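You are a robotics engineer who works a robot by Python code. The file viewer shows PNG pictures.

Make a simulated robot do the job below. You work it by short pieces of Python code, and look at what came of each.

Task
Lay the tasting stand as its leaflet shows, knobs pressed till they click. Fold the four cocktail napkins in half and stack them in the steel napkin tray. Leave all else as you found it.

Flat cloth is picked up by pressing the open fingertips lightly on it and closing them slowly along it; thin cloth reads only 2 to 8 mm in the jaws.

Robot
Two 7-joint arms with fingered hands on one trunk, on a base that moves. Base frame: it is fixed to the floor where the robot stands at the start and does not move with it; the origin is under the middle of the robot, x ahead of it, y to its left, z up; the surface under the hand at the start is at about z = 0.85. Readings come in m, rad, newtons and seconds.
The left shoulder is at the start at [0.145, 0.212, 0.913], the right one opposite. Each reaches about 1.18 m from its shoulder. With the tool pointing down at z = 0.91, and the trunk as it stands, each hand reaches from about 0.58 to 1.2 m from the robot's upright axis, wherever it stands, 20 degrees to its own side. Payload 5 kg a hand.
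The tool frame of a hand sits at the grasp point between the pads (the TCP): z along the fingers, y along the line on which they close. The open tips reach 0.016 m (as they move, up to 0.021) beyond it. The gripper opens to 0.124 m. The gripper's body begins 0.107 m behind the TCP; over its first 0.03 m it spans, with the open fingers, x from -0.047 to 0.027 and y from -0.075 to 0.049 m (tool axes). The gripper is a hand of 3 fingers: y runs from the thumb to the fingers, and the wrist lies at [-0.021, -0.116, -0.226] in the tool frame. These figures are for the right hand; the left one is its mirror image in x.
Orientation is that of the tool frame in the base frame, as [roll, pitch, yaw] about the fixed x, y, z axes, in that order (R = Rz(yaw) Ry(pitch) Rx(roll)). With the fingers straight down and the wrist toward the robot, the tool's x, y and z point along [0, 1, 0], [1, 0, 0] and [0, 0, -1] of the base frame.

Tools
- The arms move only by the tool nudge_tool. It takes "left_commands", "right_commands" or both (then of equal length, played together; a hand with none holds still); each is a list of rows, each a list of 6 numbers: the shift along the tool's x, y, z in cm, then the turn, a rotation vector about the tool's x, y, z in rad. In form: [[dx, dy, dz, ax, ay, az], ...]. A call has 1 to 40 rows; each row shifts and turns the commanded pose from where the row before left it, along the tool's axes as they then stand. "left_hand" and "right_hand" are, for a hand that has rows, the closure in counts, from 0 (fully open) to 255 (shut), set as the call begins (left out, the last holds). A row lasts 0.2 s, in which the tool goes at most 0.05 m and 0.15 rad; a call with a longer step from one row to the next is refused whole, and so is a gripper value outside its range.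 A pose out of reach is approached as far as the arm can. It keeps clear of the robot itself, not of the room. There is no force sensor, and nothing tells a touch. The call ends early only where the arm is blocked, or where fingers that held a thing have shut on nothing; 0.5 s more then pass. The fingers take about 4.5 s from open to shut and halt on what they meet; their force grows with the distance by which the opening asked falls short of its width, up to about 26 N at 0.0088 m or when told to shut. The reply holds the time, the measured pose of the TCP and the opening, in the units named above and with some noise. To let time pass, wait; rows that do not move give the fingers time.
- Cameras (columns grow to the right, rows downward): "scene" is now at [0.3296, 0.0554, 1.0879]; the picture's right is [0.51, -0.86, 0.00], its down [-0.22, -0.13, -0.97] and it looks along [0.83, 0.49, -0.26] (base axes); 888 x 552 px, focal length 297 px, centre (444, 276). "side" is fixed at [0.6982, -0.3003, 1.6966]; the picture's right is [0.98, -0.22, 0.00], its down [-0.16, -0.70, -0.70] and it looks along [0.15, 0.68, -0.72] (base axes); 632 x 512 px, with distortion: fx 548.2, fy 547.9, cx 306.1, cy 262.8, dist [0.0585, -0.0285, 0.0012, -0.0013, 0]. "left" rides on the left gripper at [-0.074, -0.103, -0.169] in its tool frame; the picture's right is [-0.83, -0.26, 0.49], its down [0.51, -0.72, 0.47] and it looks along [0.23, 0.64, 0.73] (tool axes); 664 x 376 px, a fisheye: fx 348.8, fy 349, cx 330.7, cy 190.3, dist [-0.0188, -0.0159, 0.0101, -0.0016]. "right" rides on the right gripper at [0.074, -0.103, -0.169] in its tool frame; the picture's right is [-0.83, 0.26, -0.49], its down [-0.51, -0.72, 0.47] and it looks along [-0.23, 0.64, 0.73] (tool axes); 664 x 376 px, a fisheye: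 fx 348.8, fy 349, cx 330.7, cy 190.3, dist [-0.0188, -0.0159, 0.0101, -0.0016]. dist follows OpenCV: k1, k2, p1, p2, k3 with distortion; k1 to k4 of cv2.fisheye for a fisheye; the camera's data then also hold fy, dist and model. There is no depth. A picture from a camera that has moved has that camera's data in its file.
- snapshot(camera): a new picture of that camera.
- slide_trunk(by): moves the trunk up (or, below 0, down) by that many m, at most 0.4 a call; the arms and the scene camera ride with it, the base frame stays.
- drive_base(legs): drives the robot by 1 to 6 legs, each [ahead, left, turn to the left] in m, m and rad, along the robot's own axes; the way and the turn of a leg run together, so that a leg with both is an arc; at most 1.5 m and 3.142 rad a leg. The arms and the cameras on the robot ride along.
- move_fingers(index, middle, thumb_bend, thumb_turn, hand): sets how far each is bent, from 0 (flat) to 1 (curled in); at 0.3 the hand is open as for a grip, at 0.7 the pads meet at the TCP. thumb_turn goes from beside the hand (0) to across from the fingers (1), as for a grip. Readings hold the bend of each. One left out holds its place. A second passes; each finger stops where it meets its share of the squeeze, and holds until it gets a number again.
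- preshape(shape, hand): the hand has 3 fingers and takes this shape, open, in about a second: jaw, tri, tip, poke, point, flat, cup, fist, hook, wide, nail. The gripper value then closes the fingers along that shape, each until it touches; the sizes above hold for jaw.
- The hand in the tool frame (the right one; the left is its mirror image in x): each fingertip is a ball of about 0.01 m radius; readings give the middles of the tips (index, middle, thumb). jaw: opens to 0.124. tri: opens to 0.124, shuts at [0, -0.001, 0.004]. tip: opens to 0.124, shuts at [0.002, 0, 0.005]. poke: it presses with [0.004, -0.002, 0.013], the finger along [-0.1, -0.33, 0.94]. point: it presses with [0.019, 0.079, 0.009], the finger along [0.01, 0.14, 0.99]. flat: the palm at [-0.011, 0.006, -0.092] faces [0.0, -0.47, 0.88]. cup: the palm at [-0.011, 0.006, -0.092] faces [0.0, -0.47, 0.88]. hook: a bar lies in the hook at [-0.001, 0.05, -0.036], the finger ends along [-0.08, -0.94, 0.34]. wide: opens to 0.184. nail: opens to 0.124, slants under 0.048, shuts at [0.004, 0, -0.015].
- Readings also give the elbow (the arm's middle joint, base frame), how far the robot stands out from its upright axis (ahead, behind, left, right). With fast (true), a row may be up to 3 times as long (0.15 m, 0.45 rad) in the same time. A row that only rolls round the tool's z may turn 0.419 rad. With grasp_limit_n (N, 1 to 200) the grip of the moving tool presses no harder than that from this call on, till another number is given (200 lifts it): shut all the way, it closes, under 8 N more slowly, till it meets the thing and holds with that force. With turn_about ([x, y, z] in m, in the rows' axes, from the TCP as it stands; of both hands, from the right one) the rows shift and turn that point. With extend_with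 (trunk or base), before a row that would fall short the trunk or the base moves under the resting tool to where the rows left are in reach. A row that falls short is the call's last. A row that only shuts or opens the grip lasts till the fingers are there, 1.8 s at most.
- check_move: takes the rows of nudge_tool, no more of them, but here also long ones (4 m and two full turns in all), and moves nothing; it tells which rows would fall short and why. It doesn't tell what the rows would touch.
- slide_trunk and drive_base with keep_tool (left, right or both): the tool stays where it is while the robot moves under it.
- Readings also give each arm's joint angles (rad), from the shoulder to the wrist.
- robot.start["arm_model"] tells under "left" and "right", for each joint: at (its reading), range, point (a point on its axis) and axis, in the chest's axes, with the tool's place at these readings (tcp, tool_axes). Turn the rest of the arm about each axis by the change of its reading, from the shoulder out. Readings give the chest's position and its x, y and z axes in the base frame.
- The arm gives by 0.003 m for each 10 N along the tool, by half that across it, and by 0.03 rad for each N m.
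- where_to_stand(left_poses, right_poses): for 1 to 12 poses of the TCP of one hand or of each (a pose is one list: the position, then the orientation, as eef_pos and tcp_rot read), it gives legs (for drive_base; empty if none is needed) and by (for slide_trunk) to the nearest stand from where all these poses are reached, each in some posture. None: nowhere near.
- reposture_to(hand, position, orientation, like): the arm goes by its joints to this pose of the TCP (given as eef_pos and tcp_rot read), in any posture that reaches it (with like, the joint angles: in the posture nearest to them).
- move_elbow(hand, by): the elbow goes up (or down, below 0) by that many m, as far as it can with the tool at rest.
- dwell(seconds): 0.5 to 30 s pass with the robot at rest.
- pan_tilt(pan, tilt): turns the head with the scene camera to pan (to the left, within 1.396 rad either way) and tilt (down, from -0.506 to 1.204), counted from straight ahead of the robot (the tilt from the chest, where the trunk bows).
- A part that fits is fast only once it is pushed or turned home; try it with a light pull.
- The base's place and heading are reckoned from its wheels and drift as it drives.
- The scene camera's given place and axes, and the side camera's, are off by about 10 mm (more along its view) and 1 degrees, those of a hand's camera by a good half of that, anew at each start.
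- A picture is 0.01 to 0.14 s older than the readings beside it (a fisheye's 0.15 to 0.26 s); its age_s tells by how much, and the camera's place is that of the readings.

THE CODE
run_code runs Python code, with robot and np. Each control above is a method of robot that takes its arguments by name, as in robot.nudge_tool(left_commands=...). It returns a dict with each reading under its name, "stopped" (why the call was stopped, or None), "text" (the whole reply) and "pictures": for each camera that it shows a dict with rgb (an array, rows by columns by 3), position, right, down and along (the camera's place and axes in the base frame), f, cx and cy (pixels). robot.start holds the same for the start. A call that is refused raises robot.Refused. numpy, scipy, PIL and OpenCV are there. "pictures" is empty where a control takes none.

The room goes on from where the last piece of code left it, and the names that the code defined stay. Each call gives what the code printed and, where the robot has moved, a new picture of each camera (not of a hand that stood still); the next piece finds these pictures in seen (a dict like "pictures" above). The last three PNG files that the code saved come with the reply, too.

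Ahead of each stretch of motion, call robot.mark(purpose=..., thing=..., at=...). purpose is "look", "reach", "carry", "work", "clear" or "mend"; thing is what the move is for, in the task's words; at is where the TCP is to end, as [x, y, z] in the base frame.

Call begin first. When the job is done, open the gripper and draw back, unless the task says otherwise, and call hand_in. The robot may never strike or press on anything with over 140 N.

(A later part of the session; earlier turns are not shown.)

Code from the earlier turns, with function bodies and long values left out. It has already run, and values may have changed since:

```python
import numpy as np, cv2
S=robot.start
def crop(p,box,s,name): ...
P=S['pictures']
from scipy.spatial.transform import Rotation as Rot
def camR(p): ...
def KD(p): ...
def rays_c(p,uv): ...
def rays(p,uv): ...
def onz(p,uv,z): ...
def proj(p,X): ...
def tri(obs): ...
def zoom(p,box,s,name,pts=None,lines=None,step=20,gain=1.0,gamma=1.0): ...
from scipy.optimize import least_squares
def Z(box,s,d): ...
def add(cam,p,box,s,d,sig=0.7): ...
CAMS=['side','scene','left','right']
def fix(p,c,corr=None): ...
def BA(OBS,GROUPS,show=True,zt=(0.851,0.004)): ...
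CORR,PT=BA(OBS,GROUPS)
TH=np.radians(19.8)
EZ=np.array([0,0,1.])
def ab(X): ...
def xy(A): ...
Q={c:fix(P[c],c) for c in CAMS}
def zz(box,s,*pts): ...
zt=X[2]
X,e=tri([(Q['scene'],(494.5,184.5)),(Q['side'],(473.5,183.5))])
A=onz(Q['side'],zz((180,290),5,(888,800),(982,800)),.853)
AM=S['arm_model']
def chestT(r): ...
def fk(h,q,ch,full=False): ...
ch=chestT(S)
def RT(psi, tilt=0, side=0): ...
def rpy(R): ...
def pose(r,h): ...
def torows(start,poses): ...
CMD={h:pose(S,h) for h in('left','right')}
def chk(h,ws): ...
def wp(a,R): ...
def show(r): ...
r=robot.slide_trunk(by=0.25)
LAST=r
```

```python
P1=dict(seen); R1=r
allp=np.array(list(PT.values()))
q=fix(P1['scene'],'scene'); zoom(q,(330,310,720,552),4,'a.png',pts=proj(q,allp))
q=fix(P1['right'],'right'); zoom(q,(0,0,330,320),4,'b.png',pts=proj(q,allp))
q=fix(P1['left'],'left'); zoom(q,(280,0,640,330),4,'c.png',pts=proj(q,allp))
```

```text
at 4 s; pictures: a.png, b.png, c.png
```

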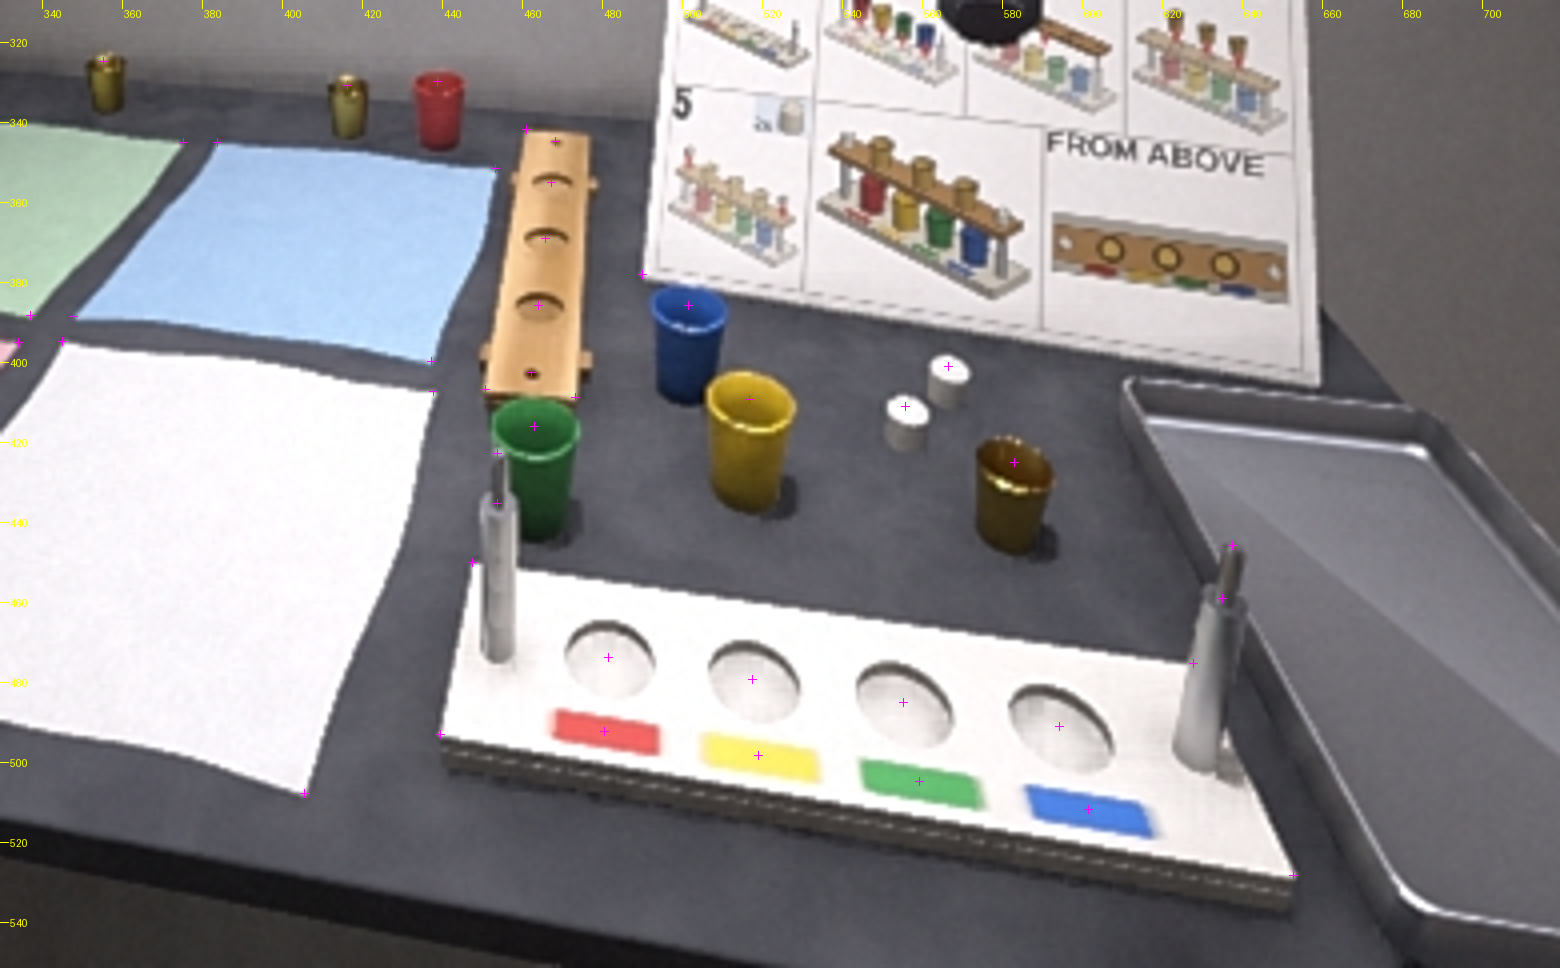

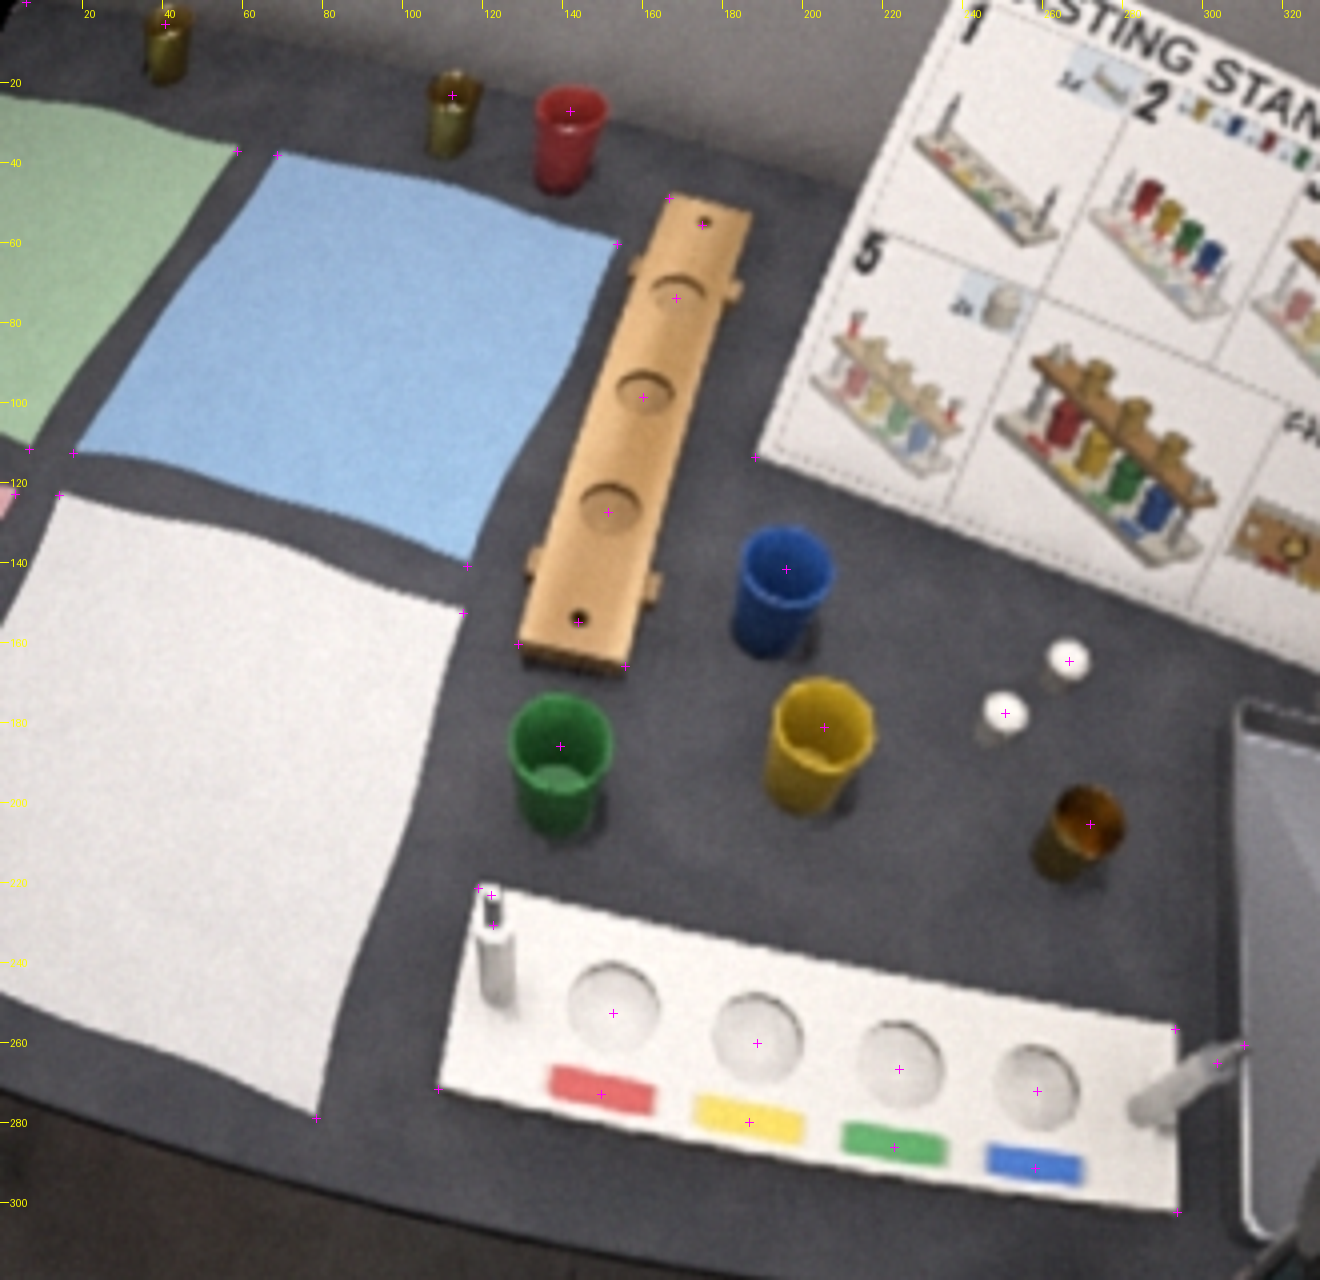

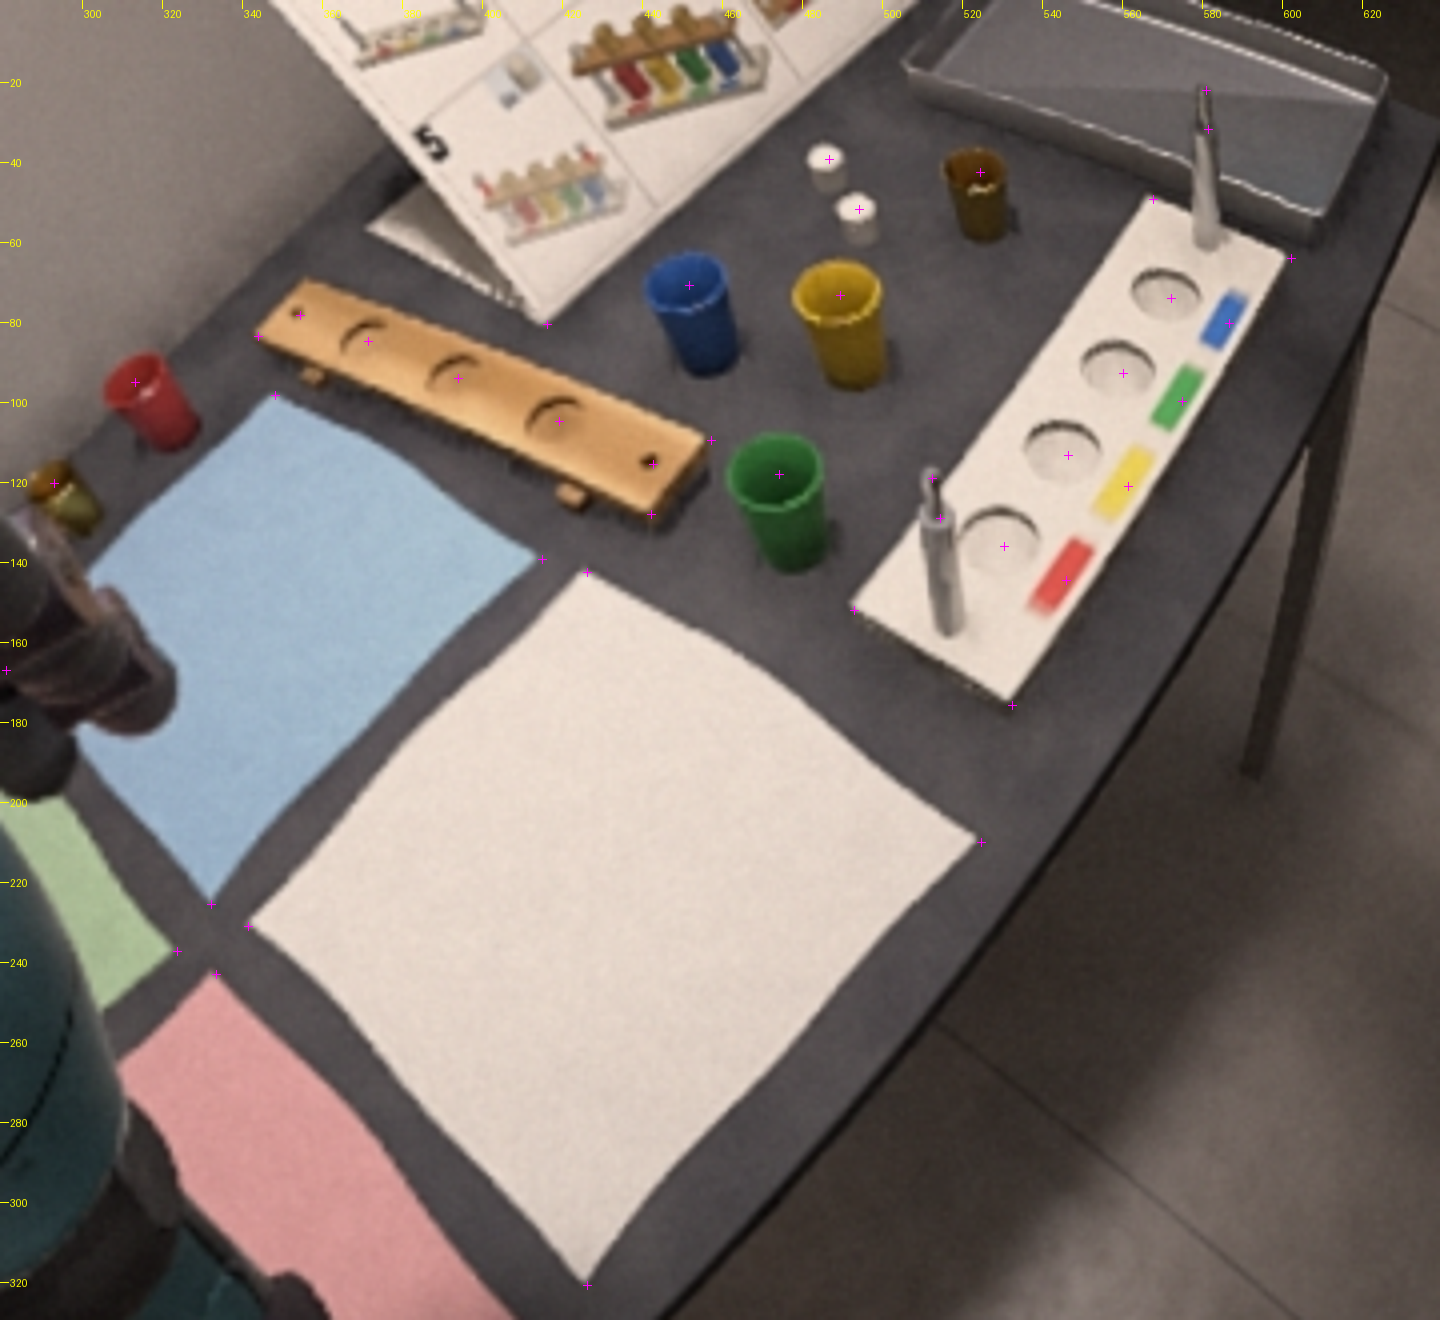

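```python
LIM=np.array(AM['left']['range'])
def ik(h,p,R,ch,q0,it=60,qref=None,k0=0.0):
    q=np.array(q0,float)
    for _ in range(it):
        pp,RR,pts,axs=fk(h,q,ch,True)
        e=np.r_[p-pp,0.3*Rot.from_matrix(R@RR.T).as_rotvec()]
        J=np.vstack([np.cross(axs,pp-pts).T,0.3*axs.T])
        Ji=J.T@np.linalg.inv(J@J.T+1e-4*np.eye(6))
        m=np.minimum(q-LIM[:,0],LIM[:,1]-q); sg=np.sign((LIM.mean(1))-q)
        g=sg*np.maximum(0,0.45-m)*0.5
        dq=Ji@e+(np.eye(7)-Ji@J)@g
        n=np.abs(dq).max(); dq*=min(1,0.3/max(n,1e-9))
        q=np.clip(q+dq,LIM[:,0],LIM[:,1])
        if n<2e-3: break
    pp,RR,pts,axs=fk(h,q,ch,True)
    err=np.linalg.norm(np.r_[p-pp,0.3*Rot.from_matrix(R@RR.T).as_rotvec()])
    return q,err,pts
ch1=chestT(R1)
def chest_at(a0,b0,hd,ch=None):
    ch=ch or ch1
    Rz=Rot.from_euler('z',hd).as_matrix(); return xy((a0,b0,0))+Rz@ch[0],Rz@ch[1]
TL={'red':((1.212,.1635,.89),-10),'br3':((1.2216,.4847,.88),10),'shelf':((1.02,.047,.87),-87),'shelfput':((.706,-.115,1.0),0),'k1':((.708,-.0185,.9),0),'k1h':((.708,-.0185,1.03),0),'s2':((.706,-.115,1.03),-30)}
TR={'k2':((.71,-.083,.9),0),'k2h':((.71,-.083,1.0),0),'k4':((.71,-.21,.9),0),'k4h':((.71,-.21,1.0),0),'green':((.804,.028,.89),35),'kn2':((.9458,-.212,.865),0),'pL':((.703,.033,1.0),20),'pR':((.708,-.262,1.0),0)}
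for a0,b0,hd in [(.217,.161,0),(.17,.16,0),(.15,.16,-.1),(.15,.1,0),(.15,.22,-.15),(.13,.14,-.2)]:
    c=chest_at(a0,b0,hd); print('---',a0,b0,hd)
    for h,T in(('left',TL),('right',TR)):
        out=[]
        for n,(a,ps) in T.items():
            q,err,pts=ik(h,xy(a),RT(ps),c,R1[h+'_joint angles'])
            m=np.minimum(q-LIM[:,0],LIM[:,1]-q)
            out.append('%s d%.2f m%.2f(j%d) ez%.2f%s'%(n,np.linalg.norm(pts[5]-pts[1]),m.min(),m.argmin()+1,pts[3][2],' ERR' if err>.003 else ''))
        print(h,'; '.join(out))
```

```text
--- 0.217 0.161 0
left red d0.75 m0.22(j2) ez1.24; br3 d0.75 m0.50(j2) ez1.27; shelf d0.69 m0.23(j2) ez1.24; shelfput d0.46 m0.00(j2) ez1.31 ERR; k1 d0.40 m0.00(j2) ez1.25 ERR; k1h d0.40 m0.00(j2) ez1.36 ERR; s2 d0.45 m0.00(j2) ez1.29 ERR
right k2 d0.37 m0.04(j4) ez1.08; k2h d0.37 m0.05(j4) ez1.13; k4 d0.41 m0.12(j4) ez1.10; k4h d0.41 m0.13(j4) ez1.13; green d0.50 m0.36(j4) ez1.05; kn2 d0.63 m0.72(j4) ez1.07; pL d0.38 m0.07(j4) ez1.12; pR d0.43 m0.18(j4) ez1.14
--- 0.17 0.16 0
left red d0.79 m0.15(j2) ez1.23; br3 d0.80 m0.43(j2) ez1.25; shelf d0.74 m0.18(j2) ez1.23; shelfput d0.49 m0.00(j2) ez1.30 ERR; k1 d0.43 m0.00(j2) ez1.25 ERR; k1h d0.43 m0.00(j2) ez1.34 ERR; s2 d0.48 m0.00(j2) ez1.28 ERR
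right k2 d0.42 m0.16(j4) ez1.08; k2h d0.42 m0.16(j4) ez1.13; k4 d0.45 m0.23(j4) ez1.09; k4h d0.45 m0.23(j4) ez1.13; green d0.55 m0.48(j4) ez1.06; kn2 d0.68 m0.86(j4) ez1.07; pL d0.43 m0.18(j4) ez1.12; pR d0.47 m0.28(j4) ez1.13
--- 0.15 0.16 -0.1
left red d0.79 m0.26(j2) ez1.23; br3 d0.81 m0.51(j2) ez1.25; shelf d0.74 m0.29(j2) ez1.24; shelfput d0.49 m0.00(j2) ez1.30 ERR; k1 d0.42 m0.06(j2) ez1.26; k1h d0.42 m0.09(j2) ez1.35; s2 d0.47 m0.05(j2) ez1.28
right k2 d0.46 m0.26(j4) ez1.08; k2h d0.46 m0.27(j4) ez1.13; k4 d0.49 m0.33(j4) ez1.08; k4h d0.49 m0.33(j4) ez1.12; green d0.59 m0.60(j4) ez1.06; kn2 d0.72 m0.90(j2) ez1.07; pL d0.47 m0.28(j4) ez1.12; pR d0.51 m0.38(j4) ez1.12
--- 0.15 0.1 0
left red d0.80 m0.20(j2) ez1.23; br3 d0.83 m0.42(j2) ez1.24; shelf d0.74 m0.24(j2) ez1.23; shelfput d0.47 m0.00(j2) ez1.30 ERR; k1 d0.40 m0.09(j2) ez1.25; k1h d0.40 m0.12(j4) ez1.34; s2 d0.45 m0.07(j2) ez1.28
right k2 d0.44 m0.20(j4) ez1.09; k2h d0.44 m0.21(j4) ez1.14; k4 d0.45 m0.23(j4) ez1.09; k4h d0.45 m0.24(j4) ez1.13; green d0.57 m0.55(j4) ez1.06; kn2 d0.68 m0.87(j6) ez1.07; pL d0.46 m0.25(j4) ez1.13; pR d0.46 m0.27(j4) ez1.12
--- 0.15 0.22 -0.15
left red d0.79 m0.24(j2) ez1.23; br3 d0.79 m0.53(j2) ez1.26; shelf d0.74 m0.26(j2) ez1.23; shelfput d0.53 m0.00(j2) ez1.30 ERR; k1 d0.45 m0.00(j2) ez1.26 ERR; k1h d0.46 m0.02(j2) ez1.35; s2 d0.51 m0.00(j2) ez1.28 ERR
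right k2 d0.48 m0.31(j4) ez1.08; k2h d0.48 m0.32(j4) ez1.12; k4 d0.52 m0.42(j4) ez1.08; k4h d0.52 m0.42(j4) ez1.12; green d0.60 m0.63(j4) ez1.06; kn2 d0.75 m0.88(j2) ez1.07; pL d0.48 m0.31(j4) ez1.11; pR d0.55 m0.48(j4) ez1.12
--- 0.13 0.14 -0.2
left red d0.79 m0.40(j2) ez1.24; br3 d0.82 m0.63(j2) ez1.25; shelf d0.73 m0.42(j2) ez1.24; shelfput d0.47 m0.06(j2) ez1.32; k1 d0.39 m0.09(j4) ez1.26; k1h d0.40 m0.11(j4) ez1.35; s2 d0.45 m0.22(j4) ez1.27
right k2 d0.50 m0.37(j4) ez1.08; k2h d0.50 m0.37(j4) ez1.14; k4 d0.52 m0.42(j4) ez1.08; k4h d0.53 m0.42(j4) ez1.12; green d0.63 m0.65(j2) ez1.07; kn2 d0.76 m0.71(j2) ez1.08; pL d0.51 m0.40(j4) ez1.13; pR d0.54 m0.46(j4) ez1.12
at 4 s; pictures: none, as the robot has not moved
```

```python
import itertools,time
t0=time.time()
TL2={'red':((1.212,.1635,.89),-10),'br3':((1.2216,.4847,.88),10),'shelfput':((.706,-.115,1.0),0),'k1':((.708,-.0185,.9),-10)}
TR2={'k2':((.71,-.083,.9),0),'green':((.804,.028,.89),35),'kn2':((.9458,-.212,.865),0)}
res=[]
for a0,b0,hd in itertools.product([.10,.13,.16],[.05,.10,.15],[-.1,-.2,-.3]):
    c=chest_at(a0,b0,hd); out=[]; worst=9
    for h,T in(('left',TL2),('right',TR2)):
        for n,(a,ps) in T.items():
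            q,err,pts=ik(h,xy(a),RT(ps),c,R1[h+'_joint angles'],it=40)
            m=np.minimum(q-LIM[:,0],LIM[:,1]-q); d=np.linalg.norm(pts[5]-pts[1])
            out.append('%s %.2f/%.2f(j%d)'%(n,d,m.min(),m.argmin()+1)); worst=min(worst,m.min(),(0.875-d)*3)
    res.append((worst,a0,b0,hd,' '.join(out)))
for x in sorted(res,reverse=True)[:8]: print(x)
print(time.time()-t0)
```

```text
(np.float64(0.08887440331148078), 0.1, 0.15, -0.3, 'red 0.81/0.43(j2) br3 0.84/0.69(j2) shelfput 0.47/0.18(j2) k1 0.39/0.09(j4) k2 0.56/0.51(j4) green 0.68/0.51(j2) kn2 0.81/0.51(j2)')
(np.float64(0.07173597880096105), 0.1, 0.15, -0.2, 'red 0.82/0.32(j2) br3 0.85/0.55(j2) shelfput 0.49/0.07(j2) k1 0.41/0.14(j4) k2 0.53/0.45(j4) green 0.66/0.63(j2) kn2 0.79/0.65(j2)')
(np.float64(0.04445957397921019), 0.1, 0.1, -0.2, 'red 0.82/0.39(j2) br3 0.86/0.58(j1) shelfput 0.46/0.17(j2) k1 0.38/0.07(j4) k2 0.53/0.45(j4) green 0.66/0.55(j2) kn2 0.78/0.61(j2)')
(np.float64(0.03861227502877185), 0.13, 0.15, -0.2, 'red 0.79/0.38(j2) br3 0.82/0.62(j2) shelfput 0.47/0.04(j2) k1 0.39/0.09(j4) k2 0.50/0.37(j4) green 0.63/0.67(j2) kn2 0.76/0.72(j2)')
(np.float64(0.034792518692676744), 0.13, 0.15, -0.3, 'red 0.78/0.47(j2) br3 0.81/0.77(j2) shelfput 0.45/0.15(j2) k1 0.37/0.03(j4) k2 0.53/0.43(j4) green 0.65/0.55(j2) kn2 0.78/0.58(j2)')
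(np.float64(0.031076163242407695), 0.13, 0.1, -0.1, 'red 0.81/0.30(j2) br3 0.84/0.52(j2) shelfput 0.46/0.03(j2) k1 0.38/0.06(j4) k2 0.48/0.31(j4) green 0.61/0.66(j4) kn2 0.73/0.81(j2)')
(np.float64(0.01910234958040391), 0.1, 0.1, -0.3, 'red 0.81/0.49(j2) br3 0.85/0.71(j2) shelfput 0.43/0.19(j4) k1 0.36/0.02(j4) k2 0.56/0.50(j4) green 0.69/0.43(j2) kn2 0.80/0.47(j2)')
(np.float64(0.017119225360977652), 0.1, 0.1, -0.1, 'red 0.84/0.24(j2) br3 0.87/0.45(j2) shelfput 0.48/0.06(j2) k1 0.41/0.12(j4) k2 0.51/0.39(j4) green 0.64/0.67(j2) kn2 0.76/0.75(j2)')
0.6964056491851807
at 4 s; pictures: none, as the robot has not moved
```

```python
def leg_to(X,Y,H,r):
    x,y,h=r['robot x, y, heading']; d=np.array([[np.cos(h),np.sin(h)],[-np.sin(h),np.cos(h)]])@np.array([X-x,Y-y]); t=H-h
    if abs(t)>1e-4:
        V=np.array([[np.sin(t),-(1-np.cos(t))],[1-np.cos(t),np.sin(t)]])/t; d=np.linalg.solve(V,d)
    return [float(d[0]),float(d[1]),float(t)]
g=xy((.11,.14,0)); L=leg_to(g[0],g[1],-.25,LAST); print(L)
robot.mark(purpose='reach',thing='cups of the tasting stand',at=[0.654,0.107,1.27])
r=robot.drive_base(legs=[L])
r=robot.pan_tilt(pan=0.5,tilt=0.68); LAST=r; show(r)
print({k:v for k,v in r['pictures']['scene'].items() if k!='rgb'})
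```

```text
[0.029883795446430793, 0.17600606789116538, -0.251]
t 7.5
stopped None
left_eef_pos [0.6089, 0.564, 1.2404]
left_tcp_rot [3.138, 0.0, 1.321]
left_finger_gap 0.1236
left_joint angles [0.183, 1.421, 1.288, 2.14, 1.648, -1.831, 0.438]
left_elbow [0.2961, 0.819, 1.131]
right_eef_pos [0.649, 0.1102, 1.2701]
right_tcp_rot [3.138, 0.002, 1.328]
right_finger_gap 0.1236
right_joint angles [2.391, 0.318, -1.093, 1.936, 1.326, -2.012, 1.47]
right_elbow [0.483, -0.28, 1.3061]
trunk travel left (down, up) [-0.363, 0.201]
robot x, y, heading [0.0517, 0.171, -0.241]
stands out [0.69, 0.28, 0.77, 0.42]
chest position [0.1165, 0.1524, 1.1801]
chest axes [[0.8236, -0.2064, -0.5282], [0.2431, 0.97, 0.0], [0.5124, -0.1284, 0.8491]]
head pan, tilt [0.501, 0.682]
Traceback (most recent call last):
  File "code12", line 11, in <module>
    print({k:v for k,v in r['pictures']['scene'].items() if k!='rgb'})
                          ~~~~~~~~~~~~~^^^^^^^^^
KeyError: 'scene'
at 8 s; pictures: scene, right, left, side
```

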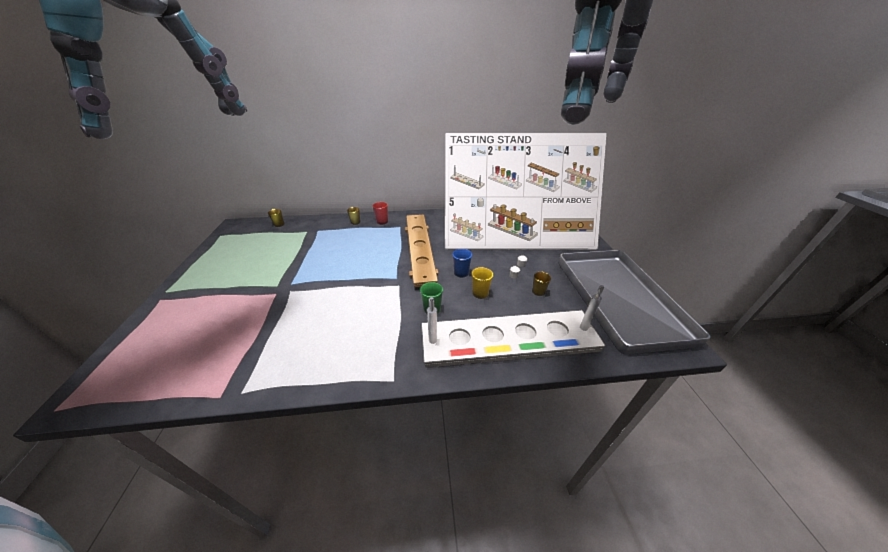

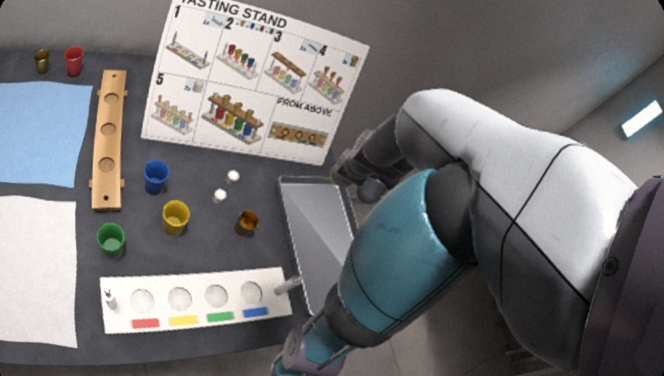

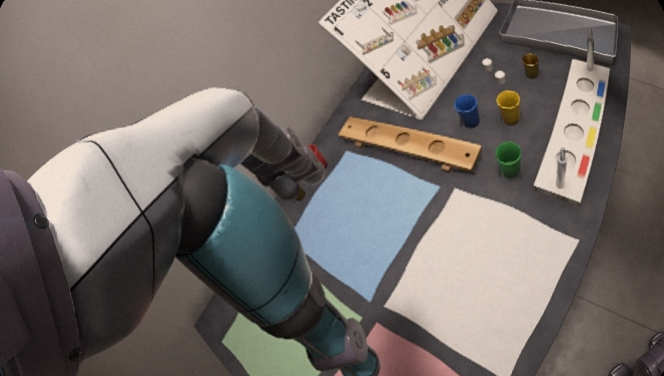

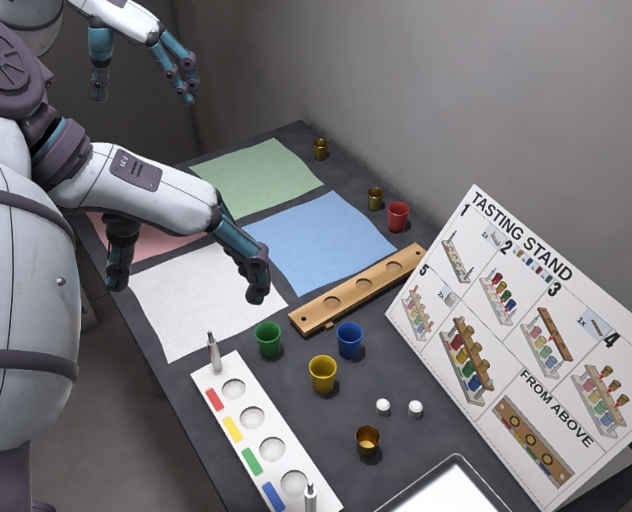

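```python
from scipy.ndimage import map_coordinates, gaussian_filter
P2=dict(seen); R2=LAST
ZT=0.8494; ZB=0.8678
# stand frame
SC=(PT['bFL']+PT['bFR']+PT['bNL']+PT['bNR']+PT['pLs']+PT['pRs'])/6; SC[2]=0
SB=(PT['bFL']-PT['bFR'])+(PT['bNL']-PT['bNR'])+(PT['pLs']-PT['pRs'])+(PT['pLt']-PT['pRt']); SB[2]=0; SB/=np.linalg.norm(SB); SA=np.cross(SB,EZ)
def st(a,b,z): return SC+a*SA+b*SB+z*EZ
def tost(X): X=np.array(X)-SC; return np.stack([X@SA,X@SB,X@EZ],-1)
for n in 'bFL bFR bNL bNR k1 k2 k3 k4 lr ly lg lb pLs pRs pLt pRt'.split(): print(n,tost(PT[n]))
def poly(pts,step=0.006,trim=0.004):
    X=[];T=[]
    for a,b in zip(pts,list(pts[1:])+[pts[0]]):
        L=np.linalg.norm(b-a); t=(b-a)/L
        for s in np.linspace(trim,L-trim,max(2,int(L/step))): X.append(a+t*s); T.append(t)
    return np.array(X),np.array(T)
def circ(c,r,n=32):
    t=np.linspace(0,2*np.pi,n,endpoint=False)
    return c+r*np.c_[np.cos(t),np.sin(t),0*t], np.c_[-np.sin(t),np.cos(t),0*t]
def chan(p,kind):
    k='_'+kind
    if k not in p:
        f=p['rgb'].astype(float)
        g=f.mean(2) if kind=='v' else (f.max(2)-f.min(2))*1.5
        p[k]=gaussian_filter(g,0.6)
    return p[k]
def find(p,X,T,kind,pol,w,thr=6):
    # curves run counter-clockwise seen from above; pol=+1: brighter inside
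    u=proj(p,X); t=proj(p,X+T*1e-3)-u; t/=np.linalg.norm(t,axis=1,keepdims=True)+1e-12
    n=np.c_[-t[:,1],t[:,0]]
    s=np.arange(-w,w+.01,.25); G=chan(p,kind); H,W=G.shape
    v=0
    for dt in(-.7,0,.7):
        c=u[:,None,:]+s[None,:,None]*n[:,None,:]+dt*t[:,None,:]
        v=v+map_coordinates(G,[c[...,1],c[...,0]],order=1,mode='nearest')/3
    g=-(v[:,4:]-v[:,:-4]); g=np.abs(g) if pol==0 else g*pol; ss=s[2:-2]
    i=g.argmax(1); gm=g.max(1)
    wt=np.clip(g-0.6*gm[:,None],0,None)*(np.abs(ss[None]-ss[i][:,None])<2); off=(wt*ss).sum(1)/(wt.sum(1)+1e-9)
    ok=(gm>thr)&(i>0)&(i<len(ss)-1)&(u[:,0]>4)&(u[:,0]<W-5)&(u[:,1]>4)&(u[:,1]<H-5)&(((X-p['position'])@p['along'])>0.02)
    return u+off[:,None]*n,n,ok
MODEL={}
MODEL['base']=(*poly([st(-.045,-.1656,ZB),st(.045,-.1656,ZB),st(.045,.1656,ZB),st(-.045,.1656,ZB)]),'v',1,20)
KB=[.0963,.0321,-.0321,-.0963]
for i,b in enumerate(KB):
    MODEL['k%d'%(i+1)]=(*circ(st(.0035,b,ZB),.0208),'v',-1,12)
    MODEL['l%d'%(i+1)]=(*poly([st(-.0395,b-.0225,ZB),st(-.0245,b-.0225,ZB),st(-.0245,b+.0225,ZB),st(-.0395,b+.0225,ZB)],0.005,0.003),'s',1,15)
# napkin outlines, from the side camera
qs=fix(P2['side'],'side'); qsc=fix(P1['scene'],'scene')
def outline(q,cs):
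    X,T=poly([PT[c] for c in cs],0.012,0.008)
    for w in(7,3):
        u,n,ok=find(q,X,T,'v',1,w,12); X=onz(q,u,ZT)
    return X[ok],T[ok]
NAP={'white':['wNR','wFR','wFL','wNL'],'blue':['blNR','blFR','blFL','blNL'],'green':['gNR','gFR','gFL','gNL'],'pink':['pkNR','pkFR','pkFL','pkNL']}
MODEL['nblue']=(*outline(qs,NAP['blue']),'v',1,15); MODEL['ngreen']=(*outline(qs,NAP['green']),'v',1,15)
MODEL['nwhite']=(*outline(qsc,NAP['white']),'v',1,15); MODEL['npink']=(*outline(qsc,NAP['pink']),'v',1,15)
def moved(p,x):
    q=dict(p); q['position']=np.array(p['position'])+x[:3]; R=Rot.from_rotvec(x[3:]).as_matrix()@camR(p); q['right'],q['down'],q['along']=R.T; return q
def fitcam(p,keys=None,ws=(7,4,2.5,2),prior=(.006,.012),mask=None,verbose=True):
    x=np.zeros(6); keys=keys or list(MODEL)
    for k in('v','s'): chan(p,k)
    for w in ws:
        q=moved(p,x); XX=[];UU=[];NN=[]
        for k in keys:
            X,T,kind,pol,thr=MODEL[k]; u,n,ok=find(q,X,T,kind,pol,w,thr)
            if mask is not None: ok&=~mask[np.clip(u[:,1].round().astype(int),0,mask.shape[0]-1),np.clip(u[:,0].round().astype(int),0,mask.shape[1]-1)]
            XX.append(X[ok]);UU.append(u[ok]);NN.append(n[ok])
        XX,UU,NN=map(np.concatenate,(XX,UU,NN))
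        f=lambda x:np.r_[((proj(moved(p,x),XX)-UU)*NN).sum(1)/0.5,x[:3]/prior[0],x[3:]/prior[1]]
        x=least_squares(f,x,loss='cauchy',f_scale=max(1,w/2.5),x_scale=.005).x
    e=f(x)[:-6]*.5
    if verbose: print('fit n',len(e),'inl',(abs(e)<1).sum(),'med',np.median(abs(e)).round(2),'x',x)
    q=moved(p,x); q['_pts']=UU[abs(e)<1]; q['_x']=x
    return q
for nm,PP in(('0',P),('1',P1),('2',P2)):
    for c in CAMS:
        print(nm,c,end=' '); q=fitcam(fix(PP[c],c),ws=(9,6,4,2.5,2))
        if nm=='2' and c!='side': zoom(q,(0,0,q['rgb'].shape[1],q['rgb'].shape[0]),2,c+'.png',pts=q['_pts'])
```

```text
bFL [0.045  0.1656 0.8678]
bFR [ 0.0452 -0.1656  0.8678]
bNL [-0.0452  0.1654  0.8679]
bNR [-0.0452 -0.1656  0.8678]
k1 [0.0037 0.0962 0.8677]
k2 [0.0034 0.0321 0.8678]
k3 [ 0.0036 -0.0323  0.8676]
k4 [ 0.0035 -0.0966  0.8677]
lr [-0.0319  0.0963  0.8678]
ly [-0.032   0.032   0.8679]
lg [-0.0319 -0.0321  0.8678]
lb [-0.0323 -0.0968  0.8678]
pLs [-0.0001  0.1475  0.9478]
pRs [ 0.0003 -0.1473  0.948 ]
pLt [0.0006 0.1479 0.9737]
pRt [ 0.0001 -0.1468  0.9737]
0 side fit n 538 inl 536 med 0.14 x [-0.0012  0.0003 -0.0008  0.0002 -0.0014  0.0003]
0 scene fit n 639 inl 634 med 0.21 x [ 0.0009 -0.0007 -0.0003  0.001   0.0004  0.0015]
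0 left fit n 278 inl 277 med 0.24 x [ 0.0005  0.0001  0.0004 -0.0003  0.0014 -0.0007]
0 right fit n 355 inl 355 med 0.31 x [ 0.0013  0.0007  0.     -0.0012  0.0027 -0.0004]
1 side fit n 571 inl 569 med 0.13 x [-0.001   0.0003 -0.0009  0.0003 -0.001   0.0001]
1 scene fit n 628 inl 628 med 0.17 x [ 0.0008 -0.0001 -0.0009  0.0004 -0.0009  0.0016]
1 left fit n 505 inl 502 med 0.2 x [-0.0007 -0.0012 -0.0014  0.0001  0.0017 -0.0011]
1 right fit n 475 inl 474 med 0.21 x [ 0.0001 -0.0011 -0.0021  0.0002  0.0014  0.0018]
2 side fit n 541 inl 539 med 0.12 x [-0.0013  0.0004 -0.0009  0.0002 -0.0014  0.    ]
2 scene fit n 628 inl 626 med 0.18 x [ 0.0021  0.0013  0.0003  0.0028 -0.0015  0.0044]
2 left fit n 500 inl 498 med 0.2 x [-0.0013  0.0017 -0.0008  0.0009  0.0015  0.0023]
2 right fit n 390 inl 390 med 0.26 x [-0.0016  0.0018 -0.0028  0.0001 -0.0022  0.0051]
at 8 s; pictures: scene.png, left.png, right.png
```

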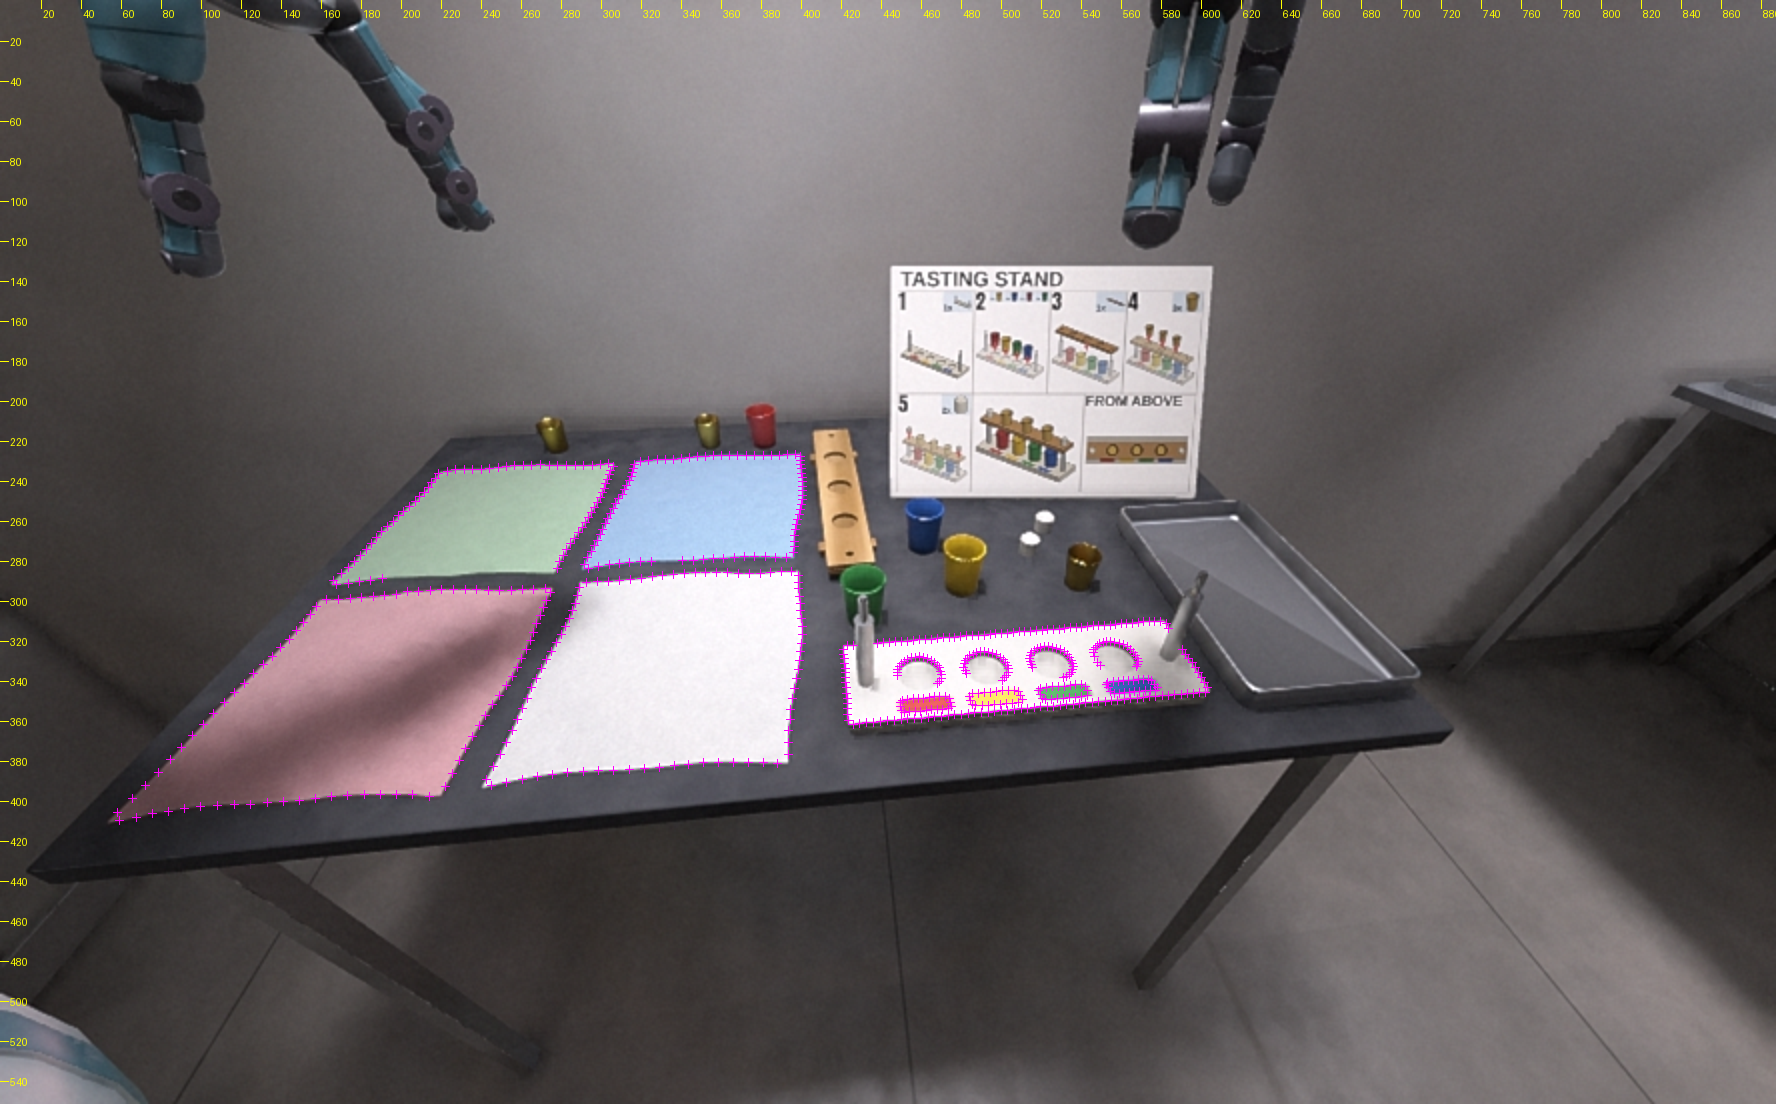

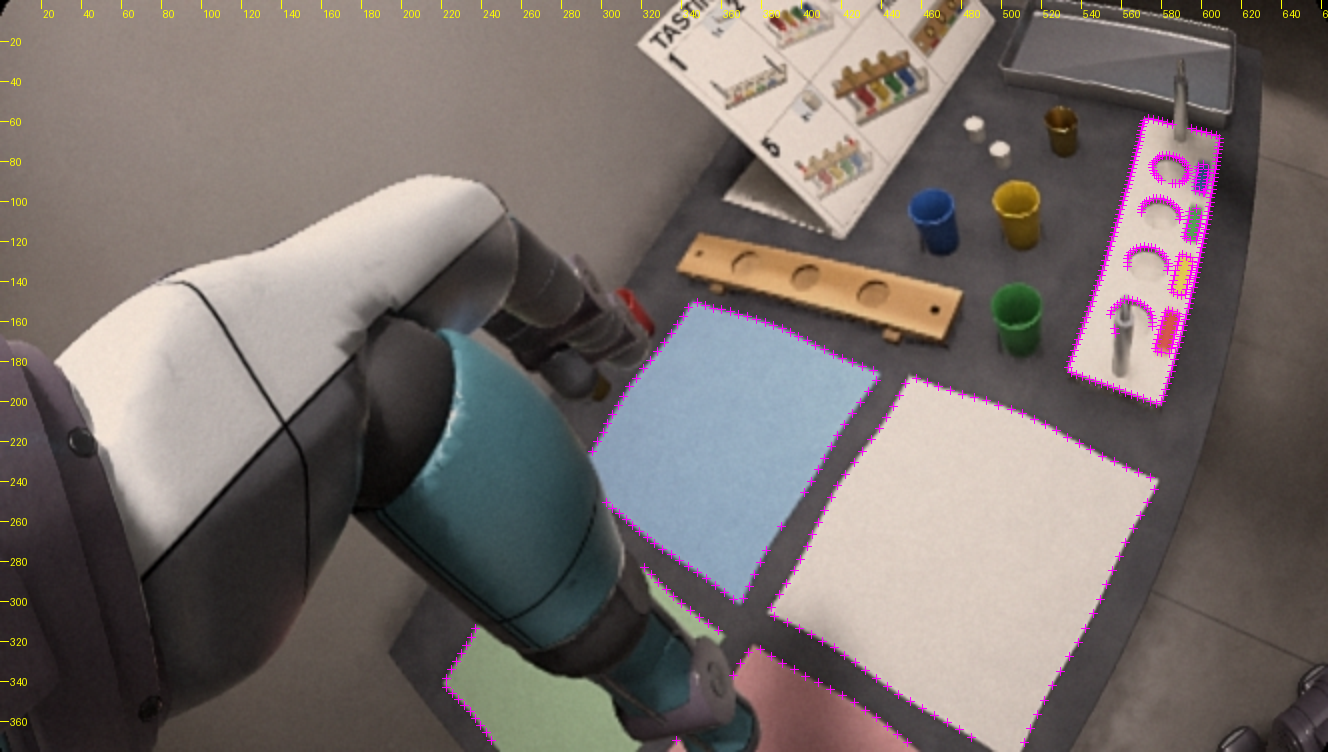

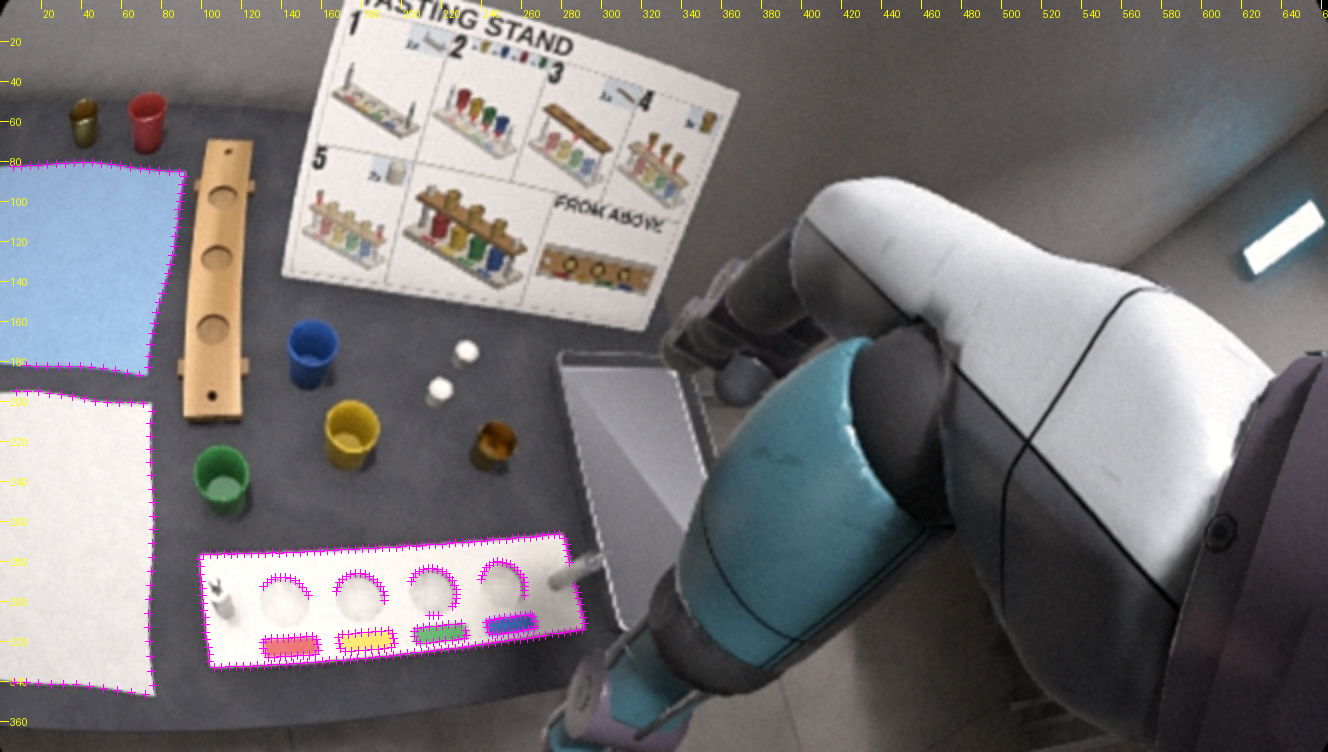

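```python
q0=fitcam(fix(P['scene'],'scene')); q2=fitcam(fix(P2['scene'],'scene'))
lines=[]
for a in(1.28,1.33):
    lines.append(proj(q0,xy([(a,b,0) for b in np.linspace(-.9,1.2,10)])))
zoom(q0,(100,380,888,552),2,'a.png',lines=lines,gamma=0.5)
lines=[proj(q2,xy([(a,b,0) for b in np.linspace(-2.2,-.5,10)])) for a in(1.28,1.33)]
zoom(q2,(600,240,888,420),4,'b.png',lines=lines,gamma=0.5)
qq=fitcam(fix(P2['side'],'side'))
lines=[proj(qq,xy([(a,b,.85) for b in np.linspace(0,.9,10)])) for a in(1.275,)]+[proj(qq,xy([(1.28,b,z) for z in np.linspace(0,1.5,10)])) for b in(1.2,1.4,1.6)]
zoom(qq,(100,0,500,300),3,'c.png',lines=lines,gamma=0.5)
```

```text
fit n 639 inl 634 med 0.21 x [ 0.0009 -0.0007 -0.0003  0.001   0.0004  0.0015]
fit n 628 inl 626 med 0.18 x [ 0.0021  0.0013  0.0003  0.0028 -0.0015  0.0044]
fit n 541 inl 539 med 0.12 x [-0.0013  0.0004 -0.0009  0.0002 -0.0014  0.    ]
at 8 s; pictures: a.png, b.png, c.png
```

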